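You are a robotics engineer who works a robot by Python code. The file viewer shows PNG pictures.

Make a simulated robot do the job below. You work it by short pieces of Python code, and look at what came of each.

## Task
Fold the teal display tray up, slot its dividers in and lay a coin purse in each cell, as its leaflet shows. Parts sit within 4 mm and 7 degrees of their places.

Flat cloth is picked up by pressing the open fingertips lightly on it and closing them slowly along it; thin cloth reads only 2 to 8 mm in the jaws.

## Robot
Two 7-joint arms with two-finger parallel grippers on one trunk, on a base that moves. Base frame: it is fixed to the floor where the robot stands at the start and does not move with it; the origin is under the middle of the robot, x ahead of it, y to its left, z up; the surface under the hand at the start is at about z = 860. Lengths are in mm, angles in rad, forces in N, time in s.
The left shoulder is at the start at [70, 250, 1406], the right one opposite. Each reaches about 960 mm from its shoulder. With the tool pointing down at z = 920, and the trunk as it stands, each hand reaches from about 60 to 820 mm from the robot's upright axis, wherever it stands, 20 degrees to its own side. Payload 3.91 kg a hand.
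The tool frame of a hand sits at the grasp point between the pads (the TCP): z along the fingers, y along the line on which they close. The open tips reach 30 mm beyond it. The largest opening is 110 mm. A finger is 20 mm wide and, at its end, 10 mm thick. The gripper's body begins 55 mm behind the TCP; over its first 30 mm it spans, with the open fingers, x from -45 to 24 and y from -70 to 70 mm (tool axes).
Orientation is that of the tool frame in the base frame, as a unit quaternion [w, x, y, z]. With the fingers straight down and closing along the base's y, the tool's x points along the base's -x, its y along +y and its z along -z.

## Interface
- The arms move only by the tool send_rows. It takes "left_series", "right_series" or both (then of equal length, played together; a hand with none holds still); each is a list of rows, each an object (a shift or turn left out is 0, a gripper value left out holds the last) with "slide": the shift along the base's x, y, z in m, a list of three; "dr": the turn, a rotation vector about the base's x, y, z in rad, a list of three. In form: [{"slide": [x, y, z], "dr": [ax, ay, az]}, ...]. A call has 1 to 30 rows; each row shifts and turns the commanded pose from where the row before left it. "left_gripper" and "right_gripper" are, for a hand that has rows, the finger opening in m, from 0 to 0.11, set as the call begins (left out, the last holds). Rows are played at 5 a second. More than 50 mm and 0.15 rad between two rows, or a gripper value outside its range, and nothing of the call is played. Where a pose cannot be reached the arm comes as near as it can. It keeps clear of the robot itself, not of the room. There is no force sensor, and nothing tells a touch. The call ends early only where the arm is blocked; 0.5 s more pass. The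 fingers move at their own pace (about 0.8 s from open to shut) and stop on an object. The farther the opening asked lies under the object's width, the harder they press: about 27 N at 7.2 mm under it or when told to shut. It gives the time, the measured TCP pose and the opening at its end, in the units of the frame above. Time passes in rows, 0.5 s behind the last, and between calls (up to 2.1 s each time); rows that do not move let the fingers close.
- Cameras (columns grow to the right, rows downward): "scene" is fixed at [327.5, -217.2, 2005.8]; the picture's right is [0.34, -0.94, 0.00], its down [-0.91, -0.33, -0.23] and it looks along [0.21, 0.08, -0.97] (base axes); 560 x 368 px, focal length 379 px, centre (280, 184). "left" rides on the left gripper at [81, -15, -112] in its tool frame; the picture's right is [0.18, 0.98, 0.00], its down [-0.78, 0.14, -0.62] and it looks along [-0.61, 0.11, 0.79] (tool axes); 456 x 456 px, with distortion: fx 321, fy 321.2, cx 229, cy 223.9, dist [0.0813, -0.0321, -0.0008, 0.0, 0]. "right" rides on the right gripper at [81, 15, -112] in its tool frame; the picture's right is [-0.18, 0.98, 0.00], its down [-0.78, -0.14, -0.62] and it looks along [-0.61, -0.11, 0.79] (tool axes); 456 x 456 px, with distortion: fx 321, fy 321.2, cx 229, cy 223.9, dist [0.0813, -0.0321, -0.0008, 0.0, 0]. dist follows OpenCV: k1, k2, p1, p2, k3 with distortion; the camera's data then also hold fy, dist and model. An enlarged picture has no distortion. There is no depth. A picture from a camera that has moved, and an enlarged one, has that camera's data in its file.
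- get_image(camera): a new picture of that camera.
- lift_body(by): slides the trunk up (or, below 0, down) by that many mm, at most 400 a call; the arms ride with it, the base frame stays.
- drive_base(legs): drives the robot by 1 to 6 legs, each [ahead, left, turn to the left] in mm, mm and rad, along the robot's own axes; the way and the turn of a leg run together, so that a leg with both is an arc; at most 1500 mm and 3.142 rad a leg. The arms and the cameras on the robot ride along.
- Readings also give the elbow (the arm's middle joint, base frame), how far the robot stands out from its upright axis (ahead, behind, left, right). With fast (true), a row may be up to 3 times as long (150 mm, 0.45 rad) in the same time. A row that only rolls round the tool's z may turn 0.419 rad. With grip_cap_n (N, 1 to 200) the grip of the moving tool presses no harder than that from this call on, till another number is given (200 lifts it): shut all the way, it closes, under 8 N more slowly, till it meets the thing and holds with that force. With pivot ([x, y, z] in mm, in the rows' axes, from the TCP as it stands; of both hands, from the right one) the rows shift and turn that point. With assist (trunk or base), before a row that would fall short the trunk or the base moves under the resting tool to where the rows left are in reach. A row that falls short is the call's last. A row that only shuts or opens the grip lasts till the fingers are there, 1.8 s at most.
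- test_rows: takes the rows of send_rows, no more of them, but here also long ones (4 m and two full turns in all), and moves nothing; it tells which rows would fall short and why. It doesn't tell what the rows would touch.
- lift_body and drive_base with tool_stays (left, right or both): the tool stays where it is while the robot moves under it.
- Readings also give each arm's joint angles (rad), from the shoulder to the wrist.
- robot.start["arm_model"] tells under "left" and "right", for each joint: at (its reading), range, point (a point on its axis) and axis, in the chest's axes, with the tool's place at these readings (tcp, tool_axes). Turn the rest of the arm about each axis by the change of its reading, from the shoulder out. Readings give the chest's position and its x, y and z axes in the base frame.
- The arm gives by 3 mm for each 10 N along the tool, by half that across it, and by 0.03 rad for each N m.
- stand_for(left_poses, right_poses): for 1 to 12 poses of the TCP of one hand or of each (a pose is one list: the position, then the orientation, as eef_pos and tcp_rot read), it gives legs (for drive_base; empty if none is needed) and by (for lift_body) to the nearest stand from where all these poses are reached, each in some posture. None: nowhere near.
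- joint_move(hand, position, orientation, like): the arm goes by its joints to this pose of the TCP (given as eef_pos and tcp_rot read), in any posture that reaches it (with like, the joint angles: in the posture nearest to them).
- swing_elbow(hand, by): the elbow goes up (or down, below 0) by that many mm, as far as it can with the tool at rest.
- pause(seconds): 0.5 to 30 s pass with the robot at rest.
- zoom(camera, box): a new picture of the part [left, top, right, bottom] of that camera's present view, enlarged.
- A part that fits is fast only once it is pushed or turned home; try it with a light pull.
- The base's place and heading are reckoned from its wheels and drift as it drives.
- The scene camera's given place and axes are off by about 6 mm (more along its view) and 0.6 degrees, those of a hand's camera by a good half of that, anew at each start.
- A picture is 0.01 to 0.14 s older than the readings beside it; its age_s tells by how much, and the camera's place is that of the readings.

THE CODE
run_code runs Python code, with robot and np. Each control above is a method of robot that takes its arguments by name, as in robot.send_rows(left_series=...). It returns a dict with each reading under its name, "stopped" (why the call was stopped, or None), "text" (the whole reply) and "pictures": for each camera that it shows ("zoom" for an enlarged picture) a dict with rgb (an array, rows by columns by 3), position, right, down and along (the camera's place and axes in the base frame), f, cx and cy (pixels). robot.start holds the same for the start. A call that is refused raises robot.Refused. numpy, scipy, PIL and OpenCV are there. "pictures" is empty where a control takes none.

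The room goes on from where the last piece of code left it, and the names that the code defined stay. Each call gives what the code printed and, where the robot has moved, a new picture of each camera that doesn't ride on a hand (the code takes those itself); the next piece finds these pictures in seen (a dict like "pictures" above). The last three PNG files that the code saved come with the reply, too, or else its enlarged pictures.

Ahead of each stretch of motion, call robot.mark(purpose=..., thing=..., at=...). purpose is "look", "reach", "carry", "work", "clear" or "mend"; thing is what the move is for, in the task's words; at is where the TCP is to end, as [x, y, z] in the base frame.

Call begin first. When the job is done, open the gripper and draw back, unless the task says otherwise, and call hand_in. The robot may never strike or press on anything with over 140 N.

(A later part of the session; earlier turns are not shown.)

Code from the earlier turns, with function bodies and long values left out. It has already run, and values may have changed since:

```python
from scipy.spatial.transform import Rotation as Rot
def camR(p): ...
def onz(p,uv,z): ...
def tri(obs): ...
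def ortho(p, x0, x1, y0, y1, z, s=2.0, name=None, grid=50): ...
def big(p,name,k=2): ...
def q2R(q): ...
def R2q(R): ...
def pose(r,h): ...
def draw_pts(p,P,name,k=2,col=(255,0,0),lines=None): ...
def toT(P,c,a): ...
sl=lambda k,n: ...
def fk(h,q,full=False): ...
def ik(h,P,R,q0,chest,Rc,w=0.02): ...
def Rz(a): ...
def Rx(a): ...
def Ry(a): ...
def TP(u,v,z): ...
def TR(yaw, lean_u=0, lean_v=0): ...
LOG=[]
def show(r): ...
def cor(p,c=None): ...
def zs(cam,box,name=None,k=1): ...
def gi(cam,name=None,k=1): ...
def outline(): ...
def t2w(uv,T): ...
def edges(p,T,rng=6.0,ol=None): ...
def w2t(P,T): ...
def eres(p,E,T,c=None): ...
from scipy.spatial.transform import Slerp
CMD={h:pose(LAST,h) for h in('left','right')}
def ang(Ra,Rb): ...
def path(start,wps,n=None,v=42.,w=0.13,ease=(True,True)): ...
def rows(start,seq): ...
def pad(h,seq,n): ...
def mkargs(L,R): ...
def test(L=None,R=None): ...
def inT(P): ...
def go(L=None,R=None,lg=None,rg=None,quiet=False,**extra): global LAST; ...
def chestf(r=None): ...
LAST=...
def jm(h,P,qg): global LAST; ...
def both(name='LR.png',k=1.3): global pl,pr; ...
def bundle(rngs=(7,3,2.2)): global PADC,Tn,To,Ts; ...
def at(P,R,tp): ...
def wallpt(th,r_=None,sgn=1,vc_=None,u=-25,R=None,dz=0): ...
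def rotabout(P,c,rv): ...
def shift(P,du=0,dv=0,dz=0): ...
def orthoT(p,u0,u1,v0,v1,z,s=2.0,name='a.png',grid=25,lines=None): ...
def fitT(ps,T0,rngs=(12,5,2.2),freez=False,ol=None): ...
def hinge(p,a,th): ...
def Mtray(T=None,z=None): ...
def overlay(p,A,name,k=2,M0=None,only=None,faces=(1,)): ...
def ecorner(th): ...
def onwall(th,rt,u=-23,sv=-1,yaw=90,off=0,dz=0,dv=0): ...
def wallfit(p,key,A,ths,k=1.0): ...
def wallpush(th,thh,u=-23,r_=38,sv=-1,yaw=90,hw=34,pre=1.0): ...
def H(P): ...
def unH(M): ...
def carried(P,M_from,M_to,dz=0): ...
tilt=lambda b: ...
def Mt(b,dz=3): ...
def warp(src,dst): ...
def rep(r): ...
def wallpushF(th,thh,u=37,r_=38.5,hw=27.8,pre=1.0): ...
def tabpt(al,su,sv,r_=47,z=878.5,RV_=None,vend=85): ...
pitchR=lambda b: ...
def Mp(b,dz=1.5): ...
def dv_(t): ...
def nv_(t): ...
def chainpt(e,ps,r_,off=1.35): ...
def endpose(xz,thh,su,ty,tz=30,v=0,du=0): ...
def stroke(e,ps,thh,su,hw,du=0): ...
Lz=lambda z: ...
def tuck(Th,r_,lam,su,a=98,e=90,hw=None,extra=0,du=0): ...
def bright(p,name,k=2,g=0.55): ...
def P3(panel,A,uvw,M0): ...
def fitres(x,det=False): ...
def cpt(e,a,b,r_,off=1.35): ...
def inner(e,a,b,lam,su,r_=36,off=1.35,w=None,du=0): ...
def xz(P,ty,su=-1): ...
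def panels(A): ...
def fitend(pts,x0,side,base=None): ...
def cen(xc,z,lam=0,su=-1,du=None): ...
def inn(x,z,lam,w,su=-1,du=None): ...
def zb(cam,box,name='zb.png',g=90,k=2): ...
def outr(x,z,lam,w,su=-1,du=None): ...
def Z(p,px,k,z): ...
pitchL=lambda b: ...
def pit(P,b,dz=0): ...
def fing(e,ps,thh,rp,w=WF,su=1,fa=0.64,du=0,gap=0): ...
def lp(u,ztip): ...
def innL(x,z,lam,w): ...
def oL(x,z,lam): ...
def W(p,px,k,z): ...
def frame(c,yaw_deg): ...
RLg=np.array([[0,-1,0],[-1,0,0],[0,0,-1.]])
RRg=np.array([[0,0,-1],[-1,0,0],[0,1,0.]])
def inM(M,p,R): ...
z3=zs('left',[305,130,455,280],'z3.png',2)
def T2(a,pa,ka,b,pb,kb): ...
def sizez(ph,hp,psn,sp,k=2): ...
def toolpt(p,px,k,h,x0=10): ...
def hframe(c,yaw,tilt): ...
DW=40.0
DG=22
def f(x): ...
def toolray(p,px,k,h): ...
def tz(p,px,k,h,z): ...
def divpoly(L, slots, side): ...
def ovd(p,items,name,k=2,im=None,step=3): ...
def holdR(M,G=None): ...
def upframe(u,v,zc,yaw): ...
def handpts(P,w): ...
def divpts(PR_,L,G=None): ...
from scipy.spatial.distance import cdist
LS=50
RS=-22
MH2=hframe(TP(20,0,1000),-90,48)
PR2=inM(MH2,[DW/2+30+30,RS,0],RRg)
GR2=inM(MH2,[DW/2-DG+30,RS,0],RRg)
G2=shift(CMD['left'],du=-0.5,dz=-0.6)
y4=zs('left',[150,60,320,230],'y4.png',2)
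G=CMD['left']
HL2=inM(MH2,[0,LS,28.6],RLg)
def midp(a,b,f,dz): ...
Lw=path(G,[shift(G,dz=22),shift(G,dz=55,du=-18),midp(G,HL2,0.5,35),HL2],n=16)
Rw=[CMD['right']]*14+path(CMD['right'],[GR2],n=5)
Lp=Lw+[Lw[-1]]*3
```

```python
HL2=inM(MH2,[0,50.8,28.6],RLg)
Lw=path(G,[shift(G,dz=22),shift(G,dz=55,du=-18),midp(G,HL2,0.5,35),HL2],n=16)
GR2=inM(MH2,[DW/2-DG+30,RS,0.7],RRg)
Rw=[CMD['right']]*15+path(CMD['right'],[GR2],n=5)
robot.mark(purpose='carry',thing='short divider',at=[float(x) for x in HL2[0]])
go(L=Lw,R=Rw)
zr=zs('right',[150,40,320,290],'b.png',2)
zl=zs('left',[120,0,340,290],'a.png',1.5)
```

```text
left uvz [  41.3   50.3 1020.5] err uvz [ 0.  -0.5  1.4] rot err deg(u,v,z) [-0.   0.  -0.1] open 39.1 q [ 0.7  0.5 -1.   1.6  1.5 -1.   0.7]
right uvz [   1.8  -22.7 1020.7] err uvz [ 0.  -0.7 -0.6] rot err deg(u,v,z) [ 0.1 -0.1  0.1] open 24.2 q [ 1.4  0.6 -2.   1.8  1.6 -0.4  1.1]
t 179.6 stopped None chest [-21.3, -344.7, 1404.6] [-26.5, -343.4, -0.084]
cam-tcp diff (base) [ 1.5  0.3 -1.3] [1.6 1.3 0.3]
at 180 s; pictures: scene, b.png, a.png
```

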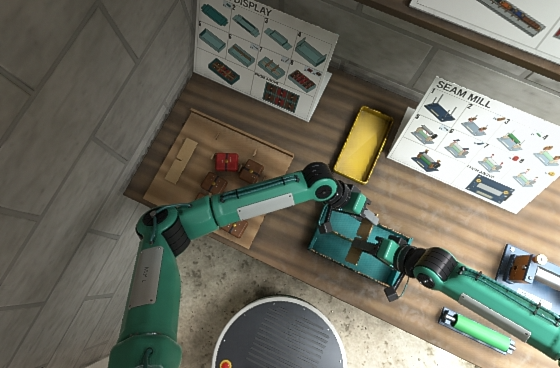

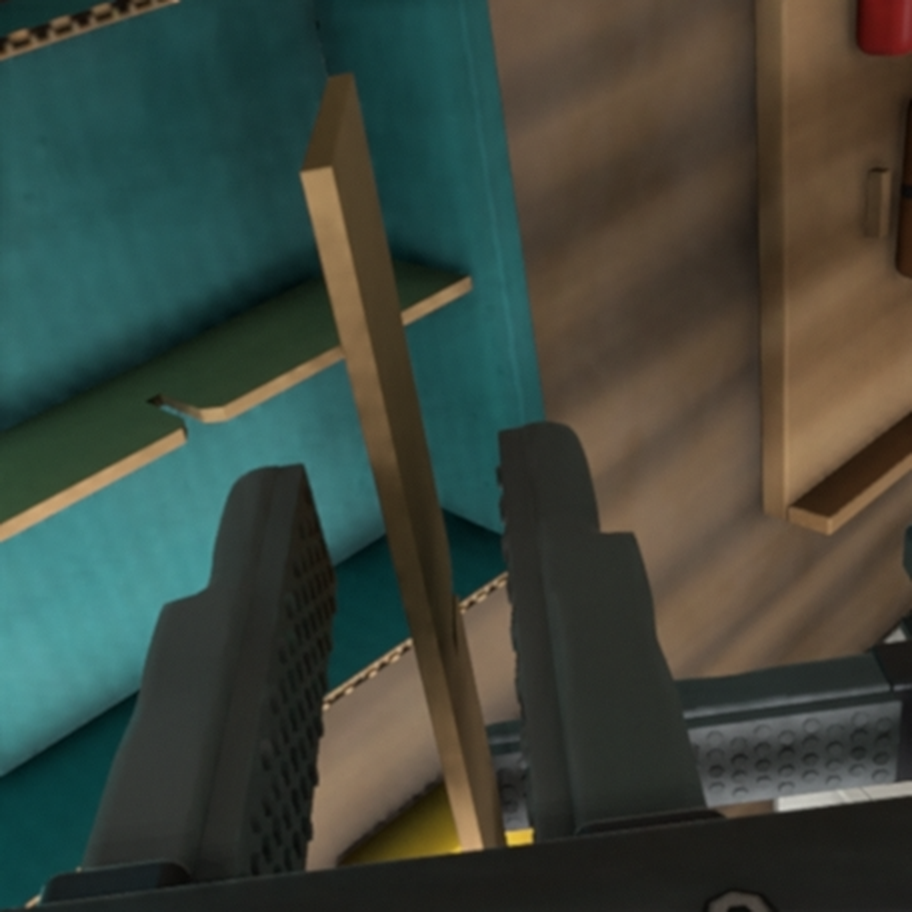

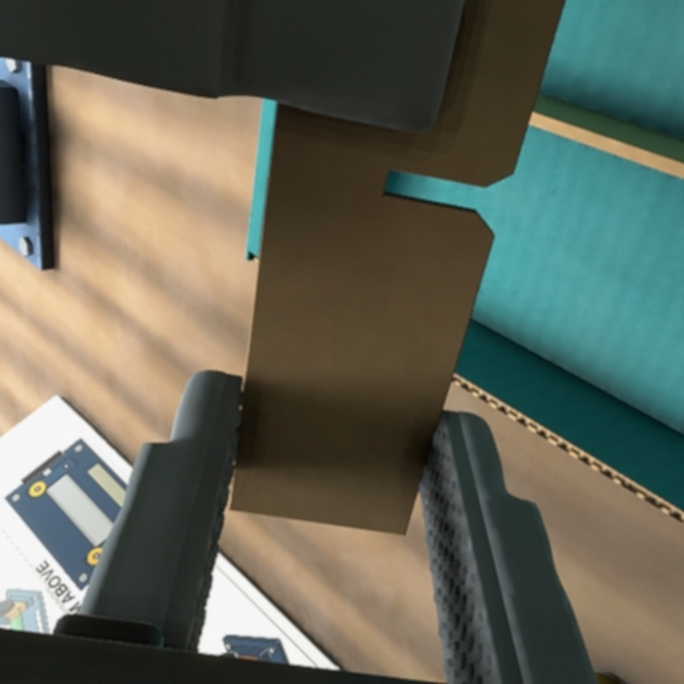

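```python
C=CMD['right']; G2=(C[0]+C[1][:,1]*0.5,C[1])
go(R=[G2,G2,G2],rg=0,grip_cap_n=200)
zr=zs('right',[150,40,320,290],'b.png',2)
GIN2=np.eye(4); GIN2[:3,:3]=RRg; GIN2[:3,3]=[DW/2-DG+30,RS,0]
MHov=upframe(-40.0,0,937,-90); PH=holdR(MHov,GIN2); print(inT(PH[0]),np.abs(PH[1]-TR(0)).max())
C=CMD['right']; CL=CMD['left']
Rw=[C]*5+path(C,[PH],n=9)
MS1=frame([555.6,188.3,873.05],-5.3-90)
hov=inM(MS1,[0,LS,30+33],RLg)
Lw=[CL,CL]+path(CL,[(CL[0]-CL[1][:,2]*22,CL[1]),(CL[0]-CL[1][:,2]*45+[2,25,-5],CL[1]),(TP(400,40,1020),TR(0,14)),(hov[0]+[-1,-12,22],hov[1]),hov],v=46,w=0.14)
print(len(Lw),len(Rw)); test(L=Lw,R=Rw)
print([round(cdist(handpts(l,47),divpts(r_,147,GIN2)).min()) for l,r_ in zip(Lw,Rw)])
print([round(divpts(r_,147,GIN2)[:,2].min()) for r_ in Rw])
```

```text
left uvz [  41.3   50.3 1020.5] err uvz [ 0.  -0.5  1.4] rot err deg(u,v,z) [-0.   0.  -0.1] open 39.1 q [ 0.7  0.5 -1.   1.6  1.5 -1.   0.7]
right uvz [   2.3  -22.3 1020.8] err uvz [ 0.1 -0.3 -0.8] rot err deg(u,v,z) [ 0.1 -0.1  0.1] open 2.1 q [ 1.4  0.6 -2.   1.8  1.6 -0.4  1.1]
t 180.6 stopped None chest [-21.3, -344.7, 1404.6] [-26.5, -343.4, -0.084]
cam-tcp diff (base) [ 1.6  0.4 -1.3] [1.6 1.2 0.4]
[-40. -22. 965.] 2.220446049250313e-16
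17 14
17 rows: every row is in reach
[5, 5, 16, 48, 79, 116, 164, 217, 271, 325, 380, 431, 476, 516]
[986, 986, 986, 986, 986, 982, 973, 963, 953, 943, 934, 926, 920, 917]
at 181 s; pictures: scene, b.png
```

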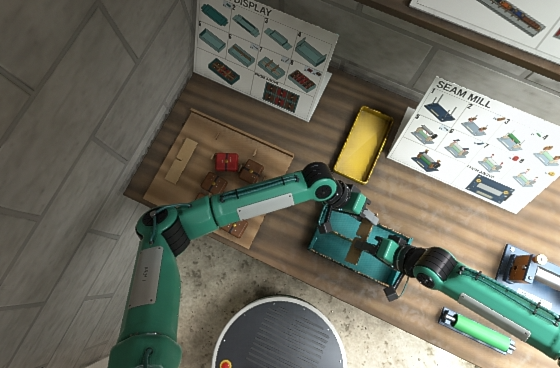

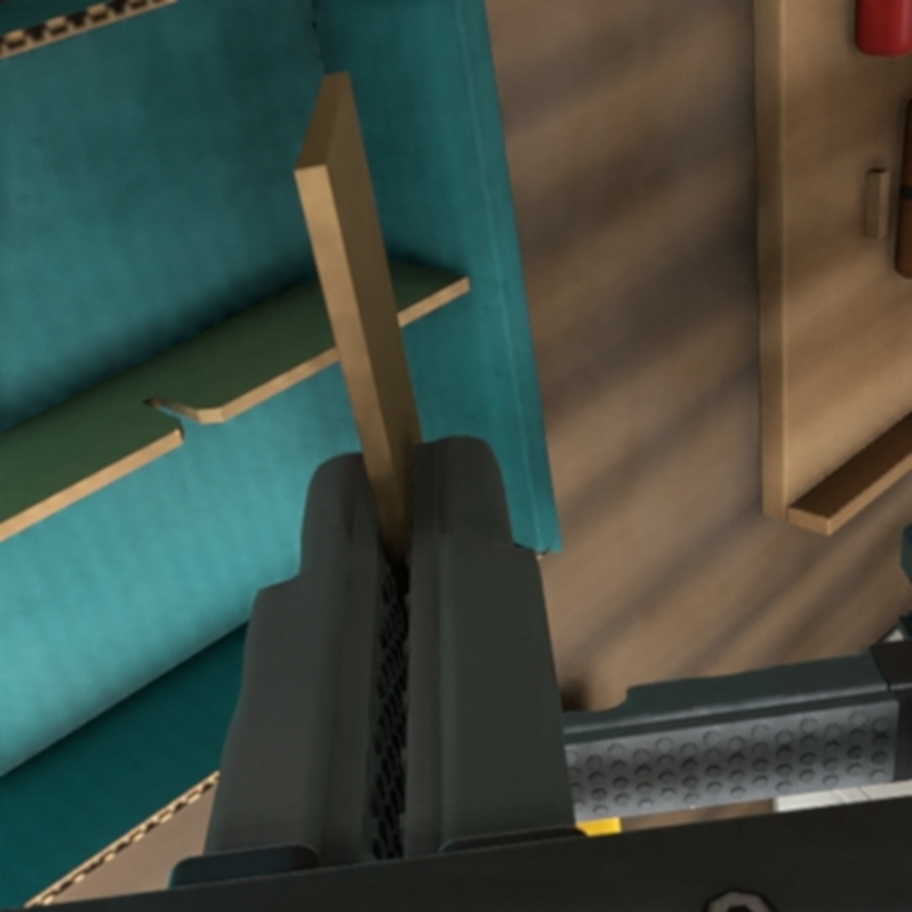

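```python
import re
for t in LOG[-8:]:
    m=re.search(r'left_elbow: \[(.*?)\]',t); e=np.array(eval('['+m.group(1)+']')); m=re.search(r'left_eef_pos: \[(.*?)\]',t); print(inT(e),inT(np.array(eval('['+m.group(1)+']'))))
print(inT([439.5,314.5,860]),inT([632.5,295.1,860]))
```

```text
[ 493.1 -302.  1118.5] [  93.9   18.4 1016.7]
[ 494.2 -298.  1120.2] [  93.9   18.2 1016.7]
[ 609.6 -320.4 1269.1] [541.4  20.7 937.5]
[ 609.6 -320.4 1269.1] [540.9  20.1 937. ]
[ 600.  -310.6 1246. ] [542.6  28.1 901.6]
[ 597.9 -308.2 1244.4] [540.9  27.7 901.3]
[ 448.7 -211.5 1148.3] [  41.3   50.3 1020.5]
[ 448.7 -211.5 1148.3] [  41.3   50.3 1020.5]
[ 711.3 -126.4  860. ] [711.9  67.6 860. ]
at 181 s; pictures: none, as the robot has not moved
```

```python
am=robot.start['arm_model']['left']; print(np.round(am['point']),np.round(am['tcp']),am['range'])
ch=np.array(LAST['chest position']); CA=np.array(LAST['chest axes'])
sh=ch+CA.T@np.array(am['point'][1]); print('shoulder',inT(sh))
dW=np.linalg.norm(np.array(am['point'][5])-np.array(am['tcp'])); print('wrist-tcp',dW)
def elbow_pred(e0,t0,t1,lean=np.array([0,0,1.])):
    s=inT(sh); w0=t0+[0,0,dW]; w1=t1+dW*lean; a=np.linalg.norm(e0-s); b=np.linalg.norm(e0-w0)
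    def fr(w):
        n=(w-s)/np.linalg.norm(w-s); d=np.array([0,0,-1.]); d=d-n*(d@n); d/=np.linalg.norm(d); return n,d,np.cross(n,d),np.linalg.norm(w-s)
    n,d,c,L0=fr(w0); sw=np.arctan2((e0-s)@c,(e0-s)@d)
    n,d,c,L1=fr(w1); x=(a*a-b*b+L1*L1)/(2*L1); r=np.sqrt(a*a-x*x)
    return [ (round(np.degrees(q)),np.round(s+n*x+r*(d*np.cos(q)+c*np.sin(q)))) for q in (sw,sw*0.8,sw*0.6)]
print(elbow_pred(np.array([609.6,-320.4,1269.1]),np.array([541.4,20.7,937.5]),inT(hov[0])))
print(elbow_pred(np.array([600,-310.6,1246.]),np.array([542.6,28.1,901.6]),inT(hov[0])-[0,0,35]))
zw=zs('scene',[0,120,180,368],'zw.png',2)
```

```text
[[  65.  176.    0.]
 [  65.  252.    0.]
 [ 140.  219.  -88.]
 [ 329.  146. -282.]
 [ 442.  167. -247.]
 [ 662.  224. -138.]
 [ 662.  224. -193.]] [ 663.  223. -328.] [[-1.15192, 2.96706], [-0.40143, 2.56563], [-2.56563, 2.56563], [0.03491, 2.51327], [-2.86234, 2.86234], [-2.00713, 2.00713], [-3.00197, 3.00197]]
shoulder [ 261.1 -456.1 1404.5]
wrist-tcp 190.0042104796628
[(-93, array([ 598., -296., 1268.])), (-74, array([ 578., -313., 1212.])), (-56, array([ 543., -318., 1161.]))]
[(-92, array([ 591., -291., 1246.])), (-73, array([ 570., -309., 1194.])), (-55, array([ 535., -315., 1148.]))]
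at 181 s; pictures: zw.png
```

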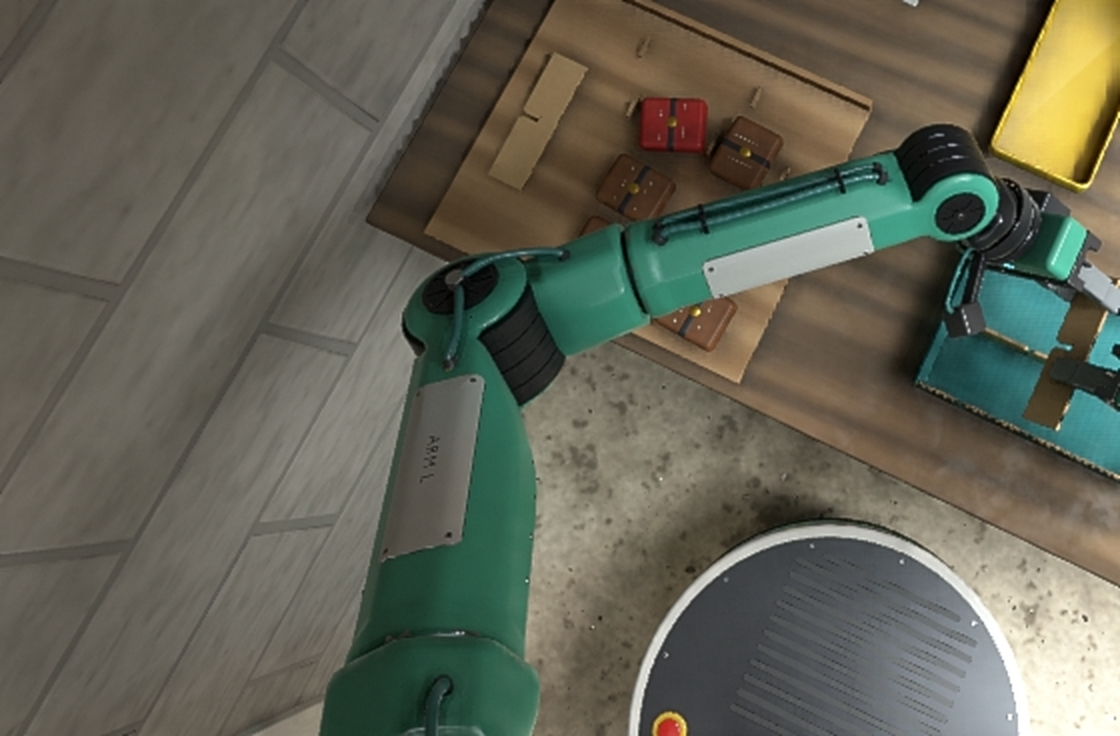

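```python
robot.mark(purpose='carry',thing='short divider',at=[float(x) for x in PH[0]])
go(L=Lw,R=Rw,lg=47)
print(inT(LAST['left_elbow']))
both('LR.png')
zsn=zs('scene',[290,190,430,300],'sz.png',2)
zr=zs('right',[130,0,330,200],'zr.png',2)
```

```text
left uvz [598.6  53.3 936.9] err uvz [0.3 1.2 0.8] rot err deg(u,v,z) [ 0.2 -0.1 -0.2] open 47.3 q [ 0.8  1.  -1.1  1.1  1.3 -1.2  0.1]
right uvz [-40.7 -23.2 962.9] err uvz [-0.7 -1.2 -2.1] rot err deg(u,v,z) [ 0.2 -0.  -0. ] open 2.1 q [ 1.5  0.3 -2.2  1.7  1.4 -0.9  1.5]
t 185.8 stopped None chest [-21.0, -341.4, 1409.0] [-26.5, -343.4, -0.084]
cam-tcp diff (base) [-0.8  0.6 -0. ] [-0.8  1.6 -0.2]
[ 600.7 -299.1 1258.7]
at 186 s; pictures: scene, LR.png, sz.png, zr.png
```

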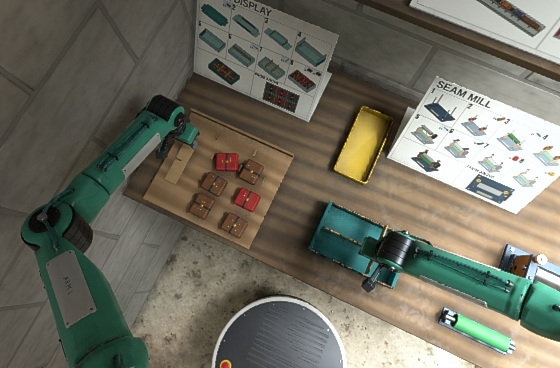

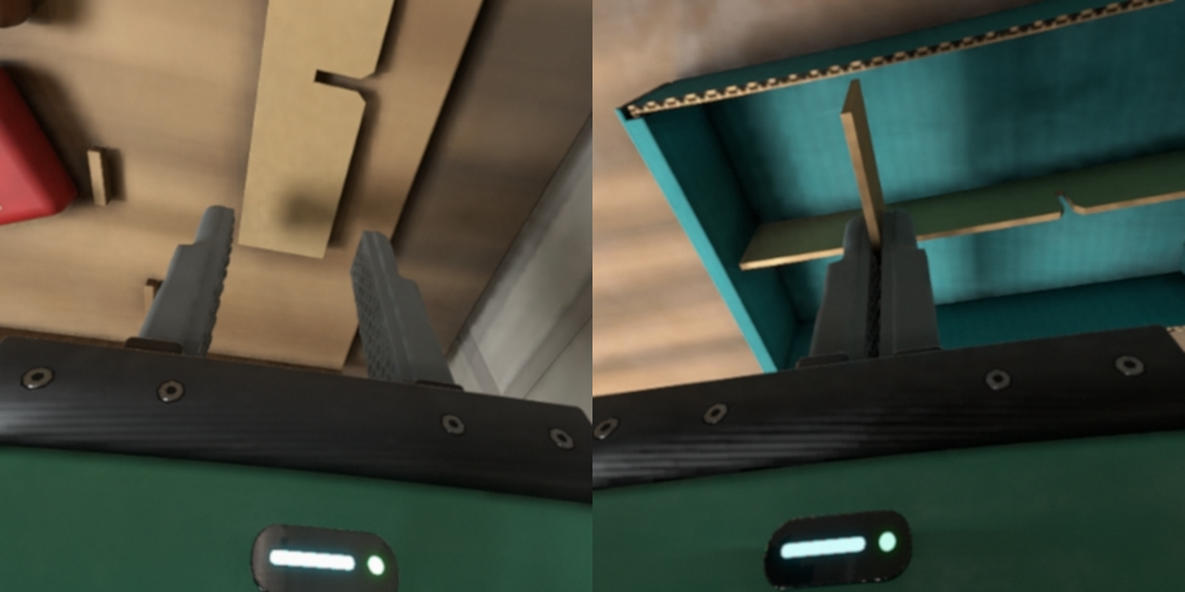

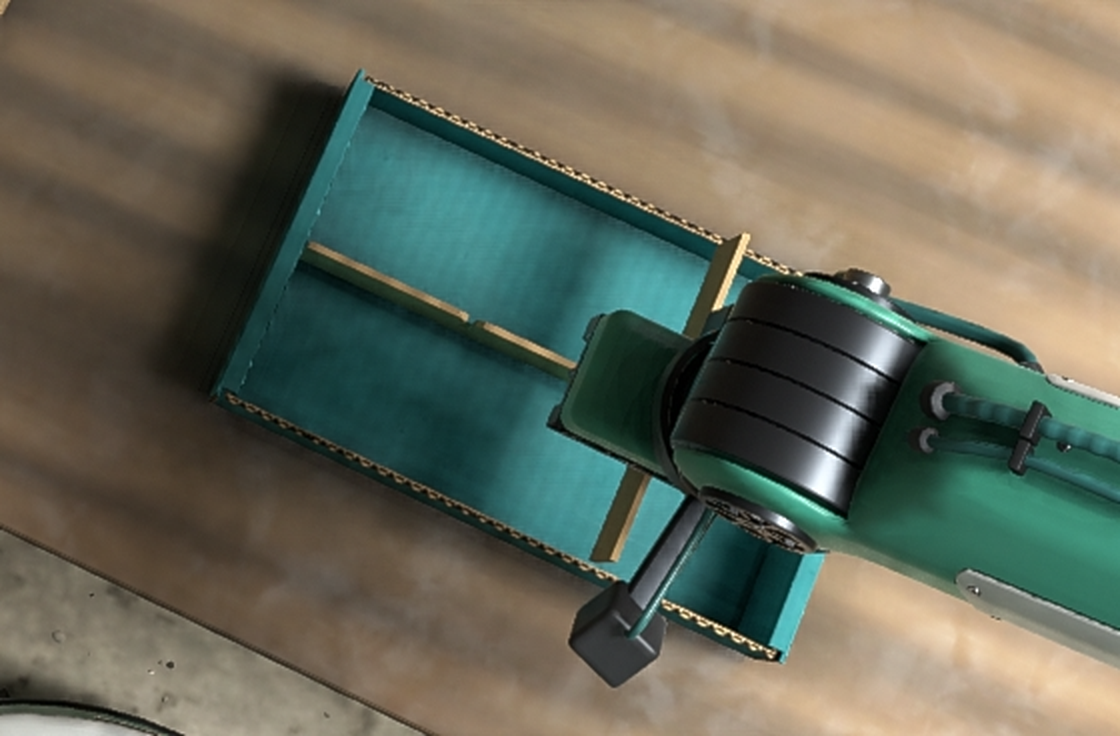

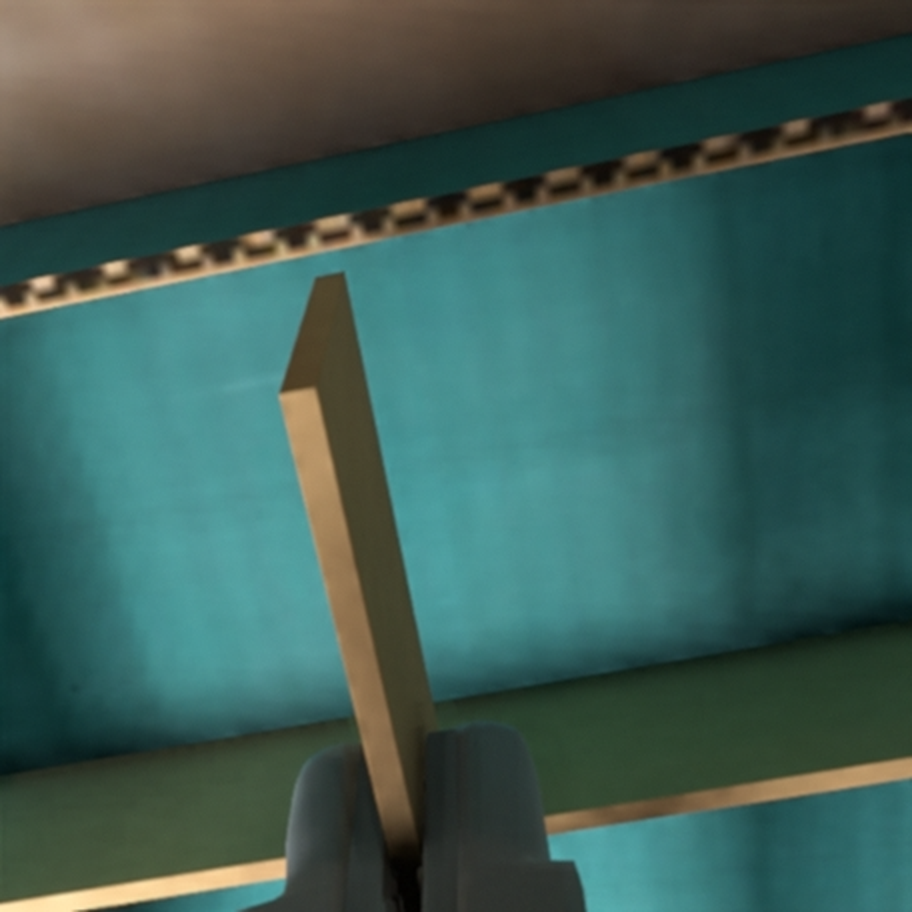

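```python
zc=zs('scene',[335,212,428,285],'zc.png',2)
print('R cam: div bottom corner',Z(zr,(330,275),2,915.5),'top corner',Z(zr,(298,391),2,955),'wall inner',Z(zr,(330,251),2,909.5),'wall outer',Z(zr,(325,219),2,909.5))
print('long top near/far edge',Z(zr,(200,870),2,902.6),Z(zr,(200,889),2,902.6),Z(zr,(750,786),2,902.6),Z(zr,(750,806),2,902.6))
z5=zs('right',[330,120,410,200],'z5.png',1.5); z6=zs('right',[90,150,170,230],'z6.png',1.5)
```

```text
R cam: div bottom corner [-42.  -74.9 915.5] top corner [-42.  -74.6 955. ] wall inner [-42.2 -76.  909.5] wall outer [-42.  -78.9 909.5]
long top near/far edge [-77.9  -3.1 902.6] [-78.8  -0.2 902.6] [ -3.   -2.8 902.6] [ -3.2   0.2 902.6]
at 186 s; pictures: zc.png, z5.png, z6.png
```

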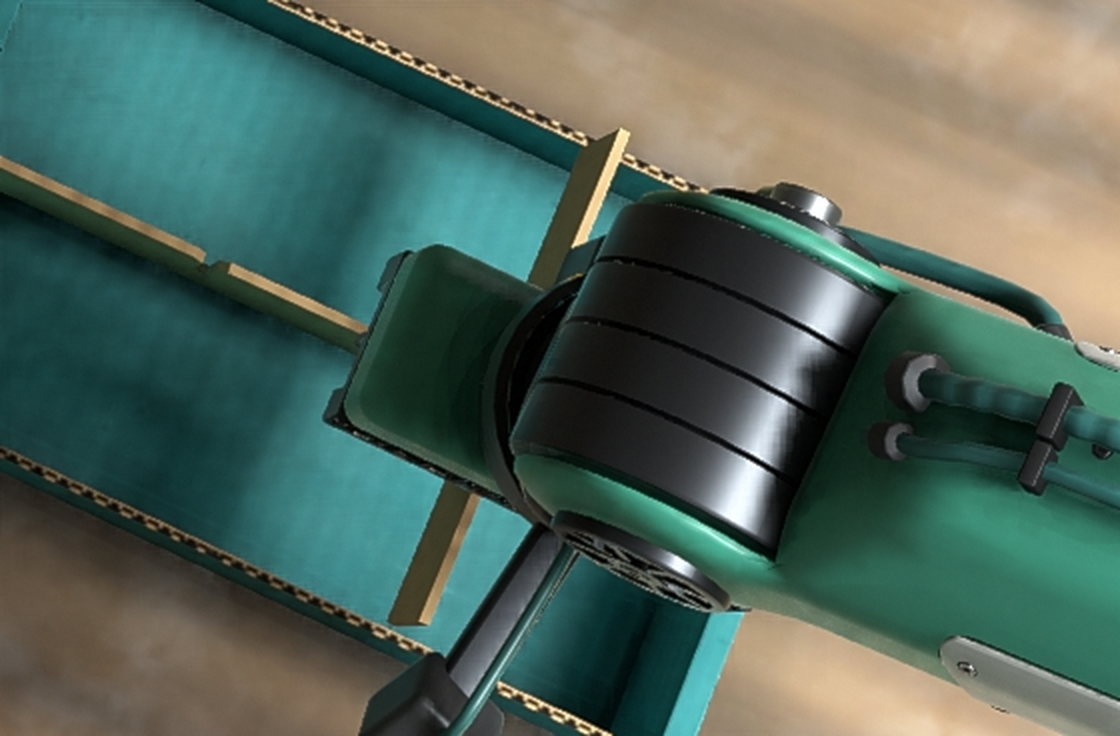

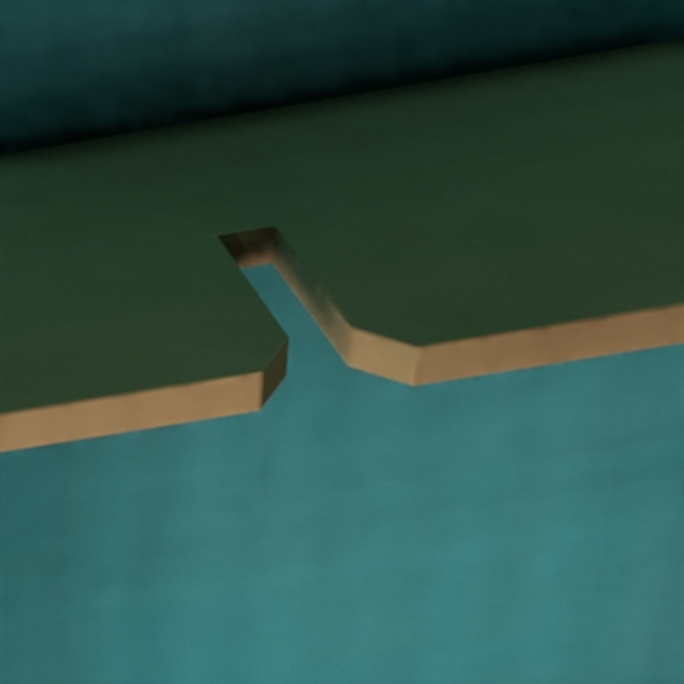

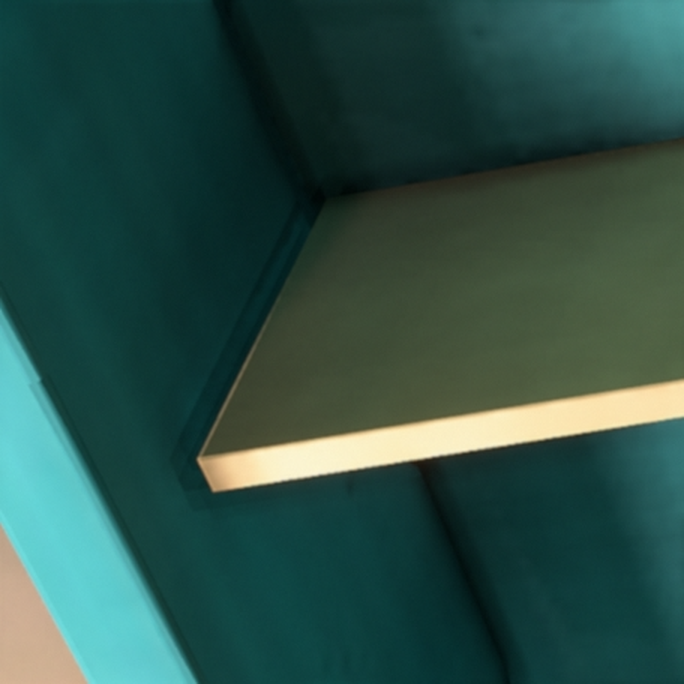

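```python
m1=Z(z5,(262,391),1.5,902.6); m2=Z(z5,(416,366),1.5,902.6); e1=Z(z6,(205,474),1.5,902.6)
print('R cam: left slot mouth',m1,m2,'right end',e1)
print('scene: slot mouth',Z(zc,(203,256),2,902.6),Z(zc,(229,267),2,902.6),'short top far',Z(zc,(625,131),2,955),'top near',Z(zc,(425,623),2,955),'bottom near',Z(zc,(388,623),2,915.5))
print('scene walls',Z(zc,(575,137),2,909.5),Z(zc,(650,171),2,909.5),Z(zc,(400,642),2,909.5),Z(zc,(530,702),2,909.5))
```

```text
R cam: left slot mouth [ 34.8  -1.9 902.6] [ 45.   -2.  902.6] right end [-118.    -1.3  902.6]
scene: slot mouth [ 42.4   1.8 902.6] [ 34.5   2.1 902.6] short top far [-43.   74.9 955. ] top near [-43.5 -71.  955. ] bottom near [-42.3 -71.4 915.5]
scene walls [-39.9  78.  909.5] [-62.9  78.2 909.5] [-48.5 -74.1 909.5] [-87.2 -73.6 909.5]
at 186 s; pictures: none, as the robot has not moved
```

```python
C=CMD['right']
P1=shift(C,du=1.0,dv=0.4,dz=-3); P2=shift(C,du=1.0,dv=0.4,dz=-56.5)
robot.mark(purpose='carry',thing='short divider',at=[float(x) for x in P2[0]])
go(R=[P1]+path(P1,[P2],n=7))
pr=gi('right','R.png',2)
zc=zs('scene',[335,212,428,285],'zc.png',2)
y1=zs('left',[165,40,325,210],'y1.png',2)
```

```text
left uvz [599.   52.8 936.6] err uvz [0.7 0.7 0.5] rot err deg(u,v,z) [ 0.3 -0.  -0.1] open 47.3 q [ 0.8  1.  -1.1  1.2  1.3 -1.2  0.1]
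right uvz [-36.8 -21.6 910.3] err uvz [ 2.2 -0.   1.8] rot err deg(u,v,z) [ 0.1 -0.1  0.1] open 2.1 q [ 1.4  0.3 -2.2  1.6  1.3 -0.9  1.5]
t 187.8 stopped None chest [-23.2, -340.0, 1405.5] [-26.5, -343.4, -0.084]
cam-tcp diff (base) [ 0.8 -0.5 -0.2] [ 1.1 -1.5 -0.4]
at 188 s; pictures: scene, R.png, zc.png, y1.png
```

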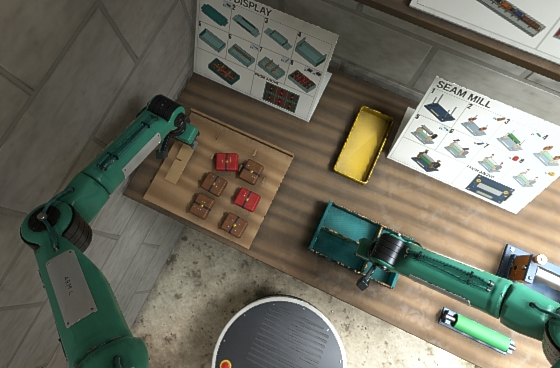

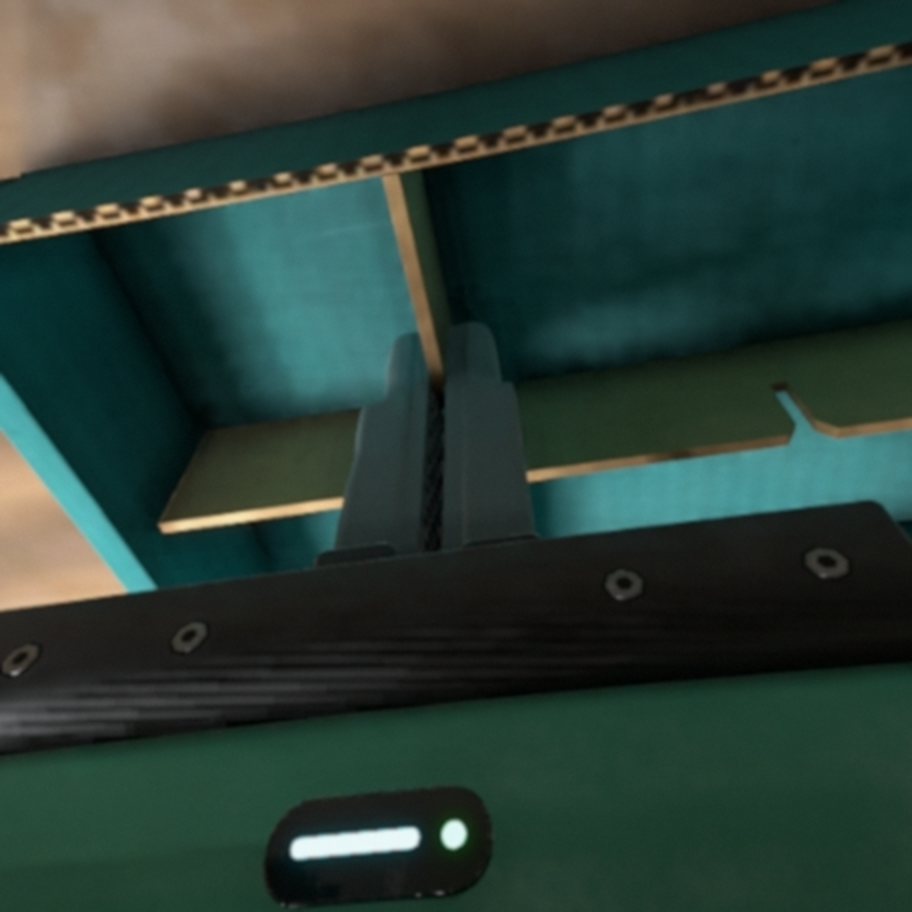

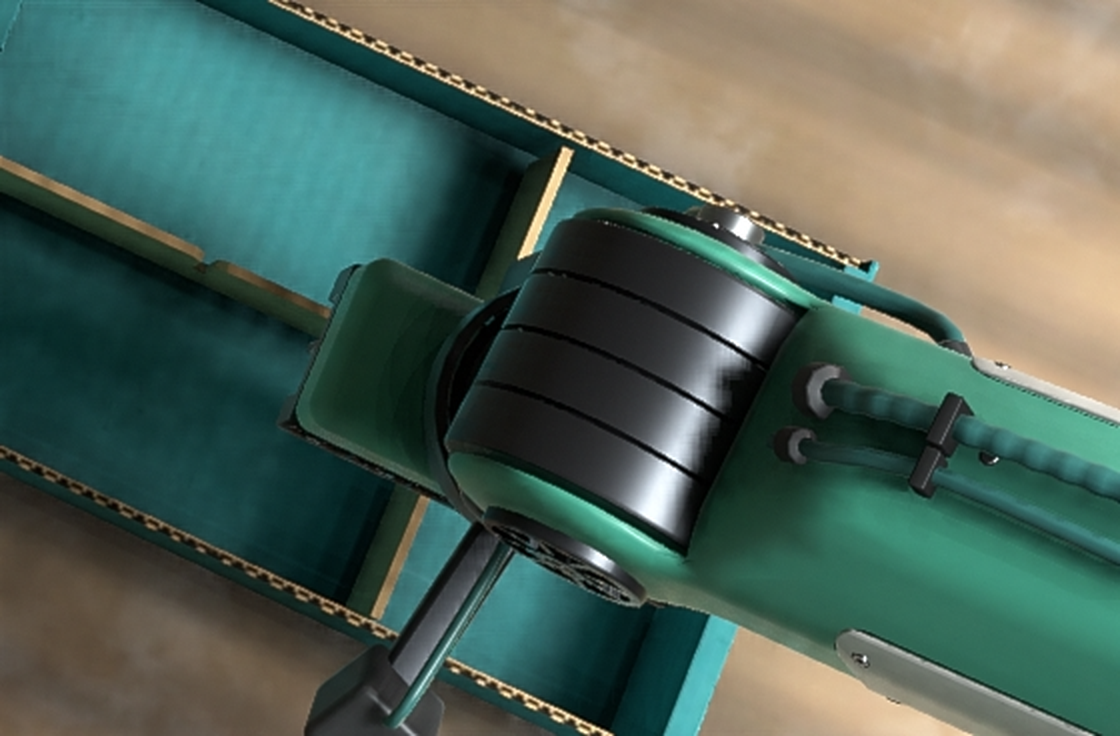

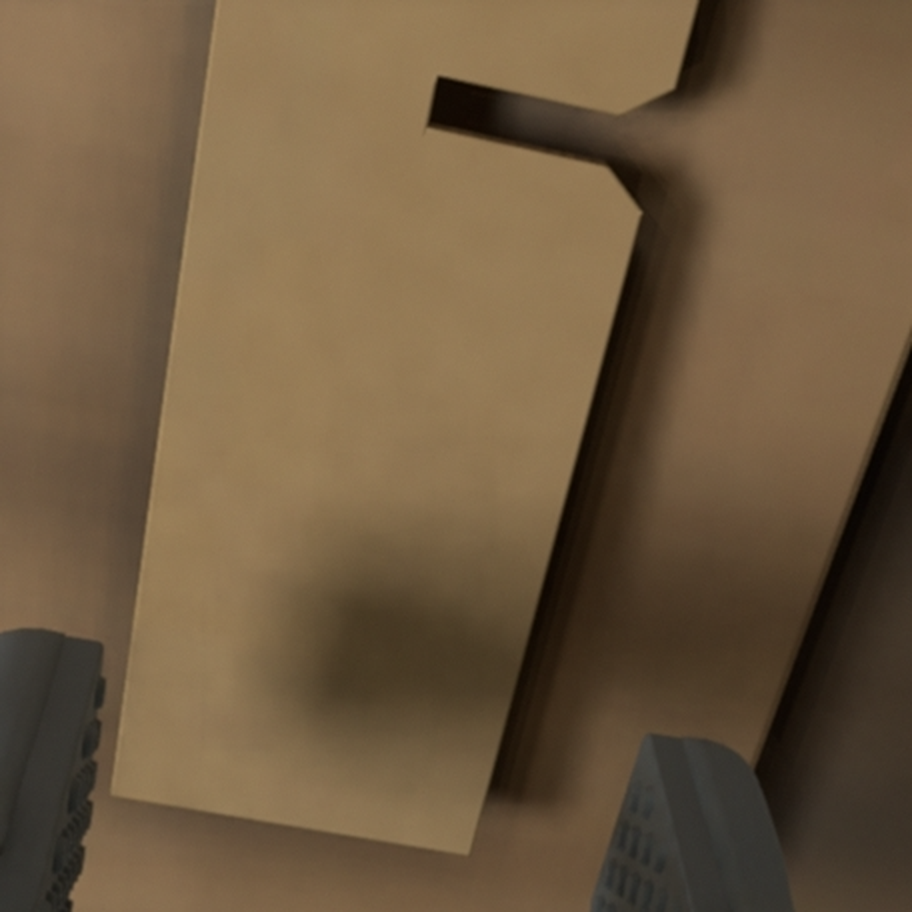

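```python
print(T2(y1,(433,102),2,z3,(480,762),2),T2(y1,(643,212),2,z3,(366,873),2),T2(y1,(676,89),2,z3,(440,881),2))
for z in (875,878,881,884):
    a=[W(y1,p_,2,z) for p_ in [(111,795),(469,855),(433,102),(643,212),(676,89)]]
    print(z,np.linalg.norm(a[0]-a[1]),np.linalg.norm((a[0]+a[1])/2-a[2]),a)
a0=[W(y4,p_,2,874.4) for p_ in [(177,842),(570,896),(529,111)]]; print(np.linalg.norm(a0[0]-a0[1]),np.linalg.norm((a0[0]+a0[1])/2-a0[2]))
```

```text
(array([555.7, 185.9, 879.4]), np.float64(1.1)) (array([562.9, 205.4, 879.5]), np.float64(1.2)) (array([552.9, 206.5, 879.1]), np.float64(1.3))
875 41.51724012677438 76.67866419227055 [array([630.9, 158.1, 875. ]), array([635.5, 199.4, 875. ]), array([556.9, 186.5, 875. ]), array([564.4, 206.7, 875. ]), array([554. , 207.7, 875. ])]
878 40.790461922288536 75.33636923928557 [array([629.1, 158.4, 878. ]), array([633.5, 199. , 878. ]), array([556.3, 186.4, 878. ]), array([563.7, 206.2, 878. ]), array([553.5, 207.2, 878. ])]
881 40.06368371780263 73.99407428630059 [array([627.2, 158.8, 881. ]), array([631.6, 198.6, 881. ]), array([555.8, 186.2, 881. ]), array([563. , 205.7, 881. ]), array([553. , 206.7, 881. ])]
884 39.336905513316744 72.6517793333155 [array([625.3, 159.1, 884. ]), array([629.6, 198.2, 884. ]), array([555.2, 186.1, 884. ]), array([562.3, 205.2, 884. ]), array([552.5, 206.2, 884. ])]
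39.84040709964674 72.79336159152956
at 188 s; pictures: none, as the robot has not moved
```

```python
MS1=frame([556.0,186.0,879.6],-5.7-90)
GL=inM(MS1,[0,LS,30-6.3],RLg); print(GL[0])
C=CMD['right']; C1=shift(C,dz=1.5,du=0.5)
Rw=[C1]*3+path(C1,[shift(C1,dz=22),shift(C1,dz=50),PR2],v=40,w=0.14)
CL=CMD['left']
Lw=[CL]*(len(Rw)-5)+path(CL,[GL],n=5)
print(len(Rw)); test(L=Lw,R=Rw)
robot.mark(purpose='reach',thing='second short divider',at=[float(x) for x in GL[0]])
go(L=Lw,R=Rw,rg=24)
both('LR.png')
zsn=zs('scene',[290,190,430,300],'sz.png',2)
```

```text
[605.8 181.  903.3]
12
12 rows: every row is in reach
left uvz [594.8  52.1 902.9] err uvz [-0.9 -0.7 -0.4] rot err deg(u,v,z) [0.2 0.1 0.3] open 47.3 q [ 0.8  1.  -1.1  1.1  1.3 -1.2  0. ]
right uvz [ -32.8  -20.7 1058.2] err uvz [ 0.8  1.3 -1.3] rot err deg(u,v,z) [-0.3 -0.1 -0.1] open 24.7 q [ 1.4  0.7 -1.9  1.9  1.6 -0.5  1. ]
t 190.6 stopped None chest [-22.1, -342.6, 1408.7] [-26.5, -343.4, -0.084]
cam-tcp diff (base) [1.1 0.7 1. ] [ 0.6 -0.9 -1.1]
at 191 s; pictures: scene, LR.png, sz.png
```

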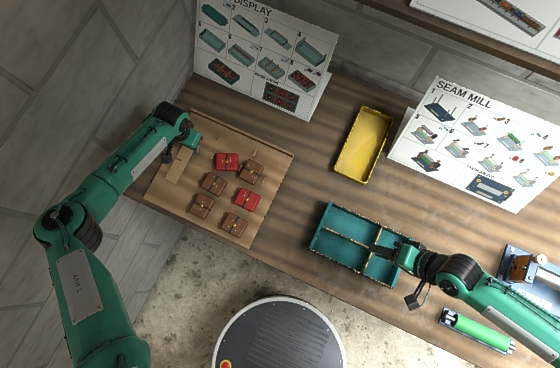

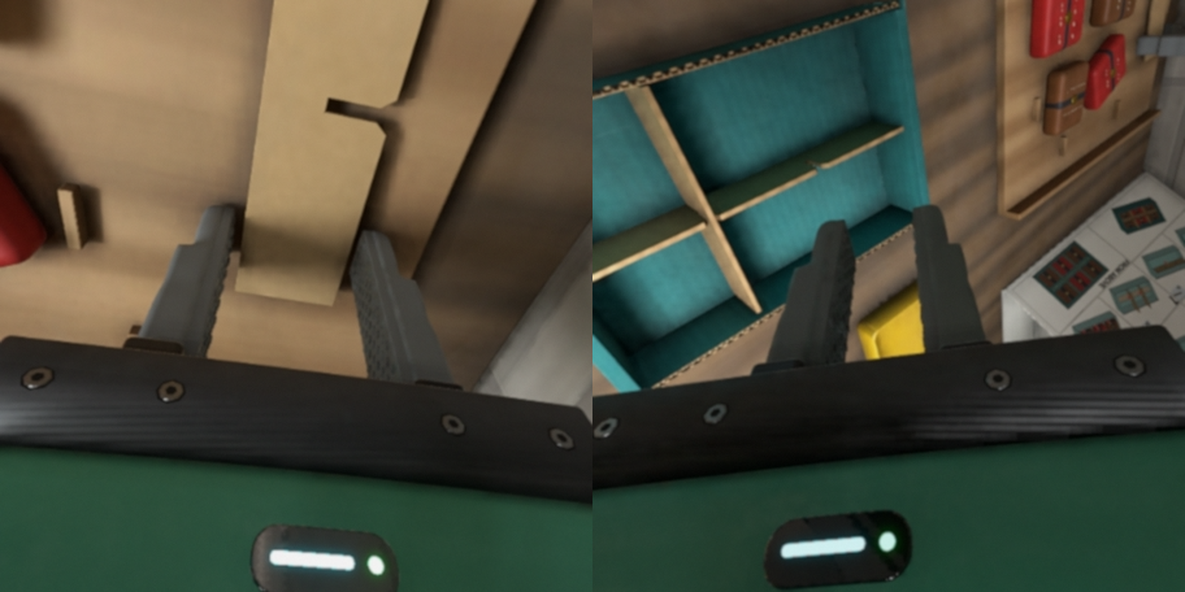

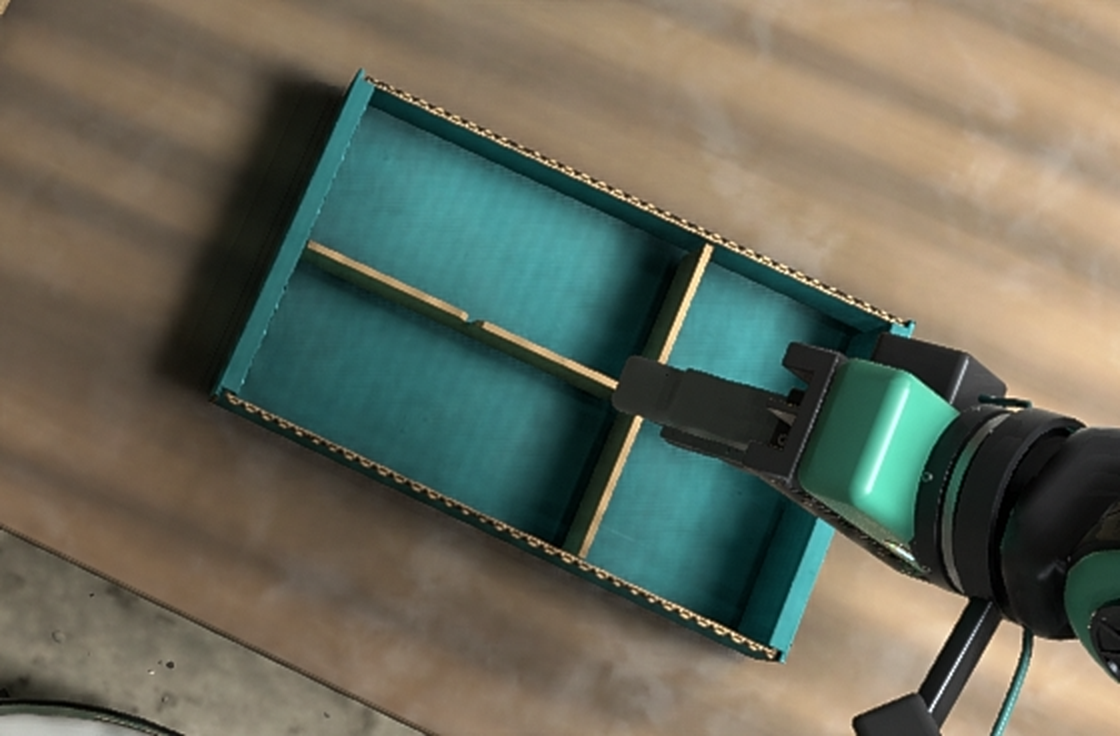

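```python
G2=CMD['left']
go(L=[G2,G2,G2],lg=0,grip_cap_n=15)
y4=zs('left',[150,60,330,240],'y4.png',2)
```

```text
left uvz [594.5  52.3 903.2] err uvz [-1.2 -0.4 -0.1] rot err deg(u,v,z) [0.2 0.1 0.3] open 39.6 q [ 0.8  1.  -1.1  1.1  1.3 -1.2  0. ]
right uvz [ -32.7  -20.7 1058.2] err uvz [ 0.9  1.3 -1.3] rot err deg(u,v,z) [-0.3 -0.1 -0.1] open 24.7 q [ 1.4  0.7 -1.9  1.9  1.6 -0.5  1. ]
t 191.7 stopped None chest [-22.0, -342.8, 1408.7] [-26.5, -343.4, -0.084]
cam-tcp diff (base) [1.1 0.8 1. ] [ 0.6 -0.9 -1.1]
at 192 s; pictures: scene, y4.png
```

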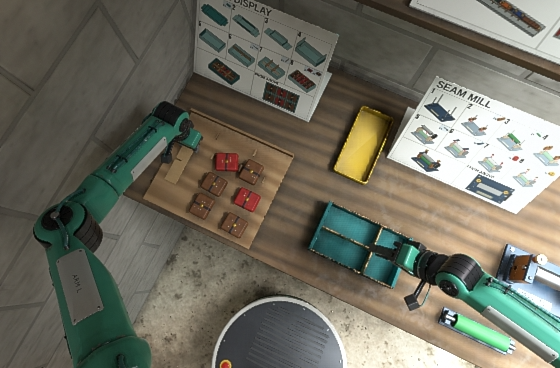

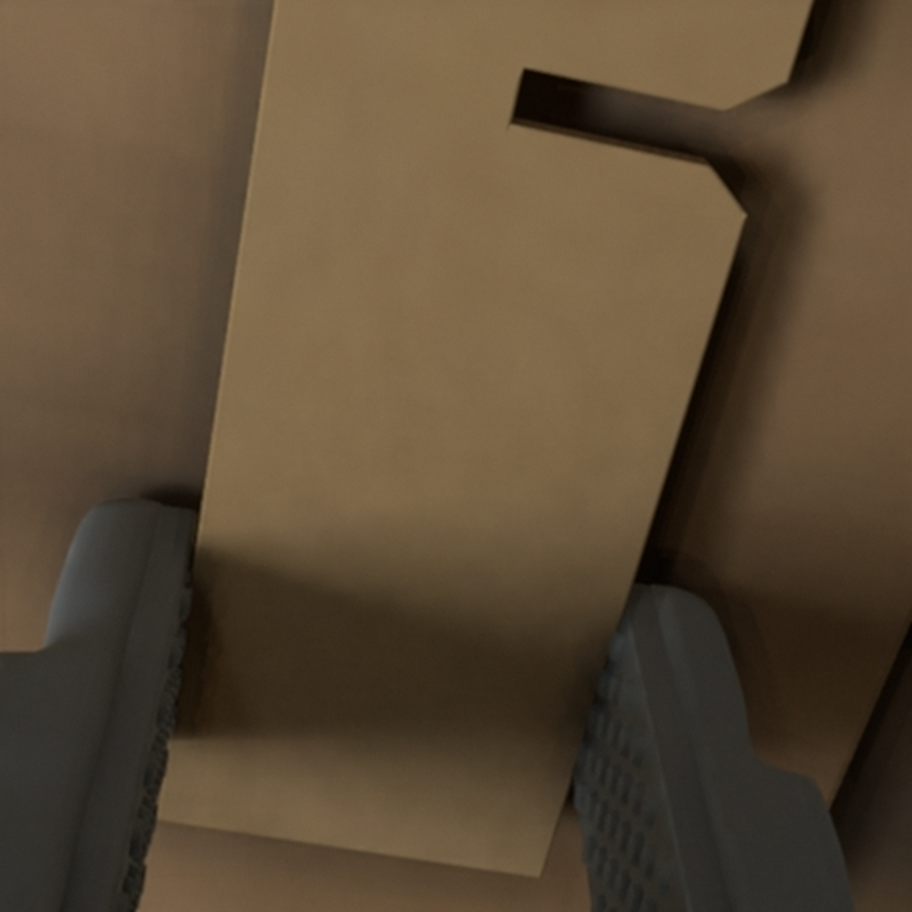

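```python
for z in (20,22,24): print([tz(y4,px,2,'left',z) for px in [(158,821),(540,877),(518,96)]])
zs_=np.linspace(16,30,57); Ls=[tz(y4,(518,96),2,'left',z)[0]-tz(y4,(350,849),2,'left',z)[0] for z in zs_]
zt=float(np.interp(73.1,Ls,zs_)); ls=tz(y4,(518,96),2,'left',zt)[0]; print(zt,ls)
G=CMD['left']
HL2=inM(MH2,[0,ls,zt+1.35],RLg)
Lw=path(G,[shift(G,dz=22),shift(G,dz=55,du=-18),midp(G,HL2,0.5,35),HL2],n=17)
GR2=inM(MH2,[DW/2-DG+30,RS,1.0],RRg)
Rw=[CMD['right']]*16+path(CMD['right'],[GR2],n=5)
test(L=Lw,R=Rw)
robot.mark(purpose='carry',thing='second short divider',at=[float(x) for x in HL2[0]])
go(L=Lw,R=Rw)
zr=zs('right',[150,40,320,290],'b.png',2)
```

```text
[array([-22.1, -18.8,  20. ]), array([-22.3,  20.7,  20. ]), array([51.4,  1.5, 20. ])]
[array([-23.7, -18.9,  22. ]), array([-23.9,  21.2,  22. ]), array([50.9,  1.7, 22. ])]
[array([-25.3, -19. ,  24. ]), array([-25.5,  21.7,  24. ]), array([50.5,  2. , 24. ])]
19.140363362320503 51.57186783727849
21 rows: every row is in reach
left uvz [  36.    53.4 1015.1] err uvz [0.7 1.8 1.4] rot err deg(u,v,z) [ 0.1  0.3 -0. ] open 39.6 q [ 0.7  0.5 -1.   1.6  1.5 -1.   0.7]
right uvz [   1.1  -21.6 1020.7] err uvz [-0.9  0.4 -0.8] rot err deg(u,v,z) [-0.1  0.1  0.1] open 24.7 q [ 1.3  0.6 -1.9  1.8  1.6 -0.5  1.1]
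t 197.1 stopped None chest [-21.8, -343.5, 1407.0] [-26.5, -343.4, -0.084]
cam-tcp diff (base) [-1.2 -0.5 -1.2] [ 0.4  1.8 -1.1]
at 197 s; pictures: scene, b.png
```

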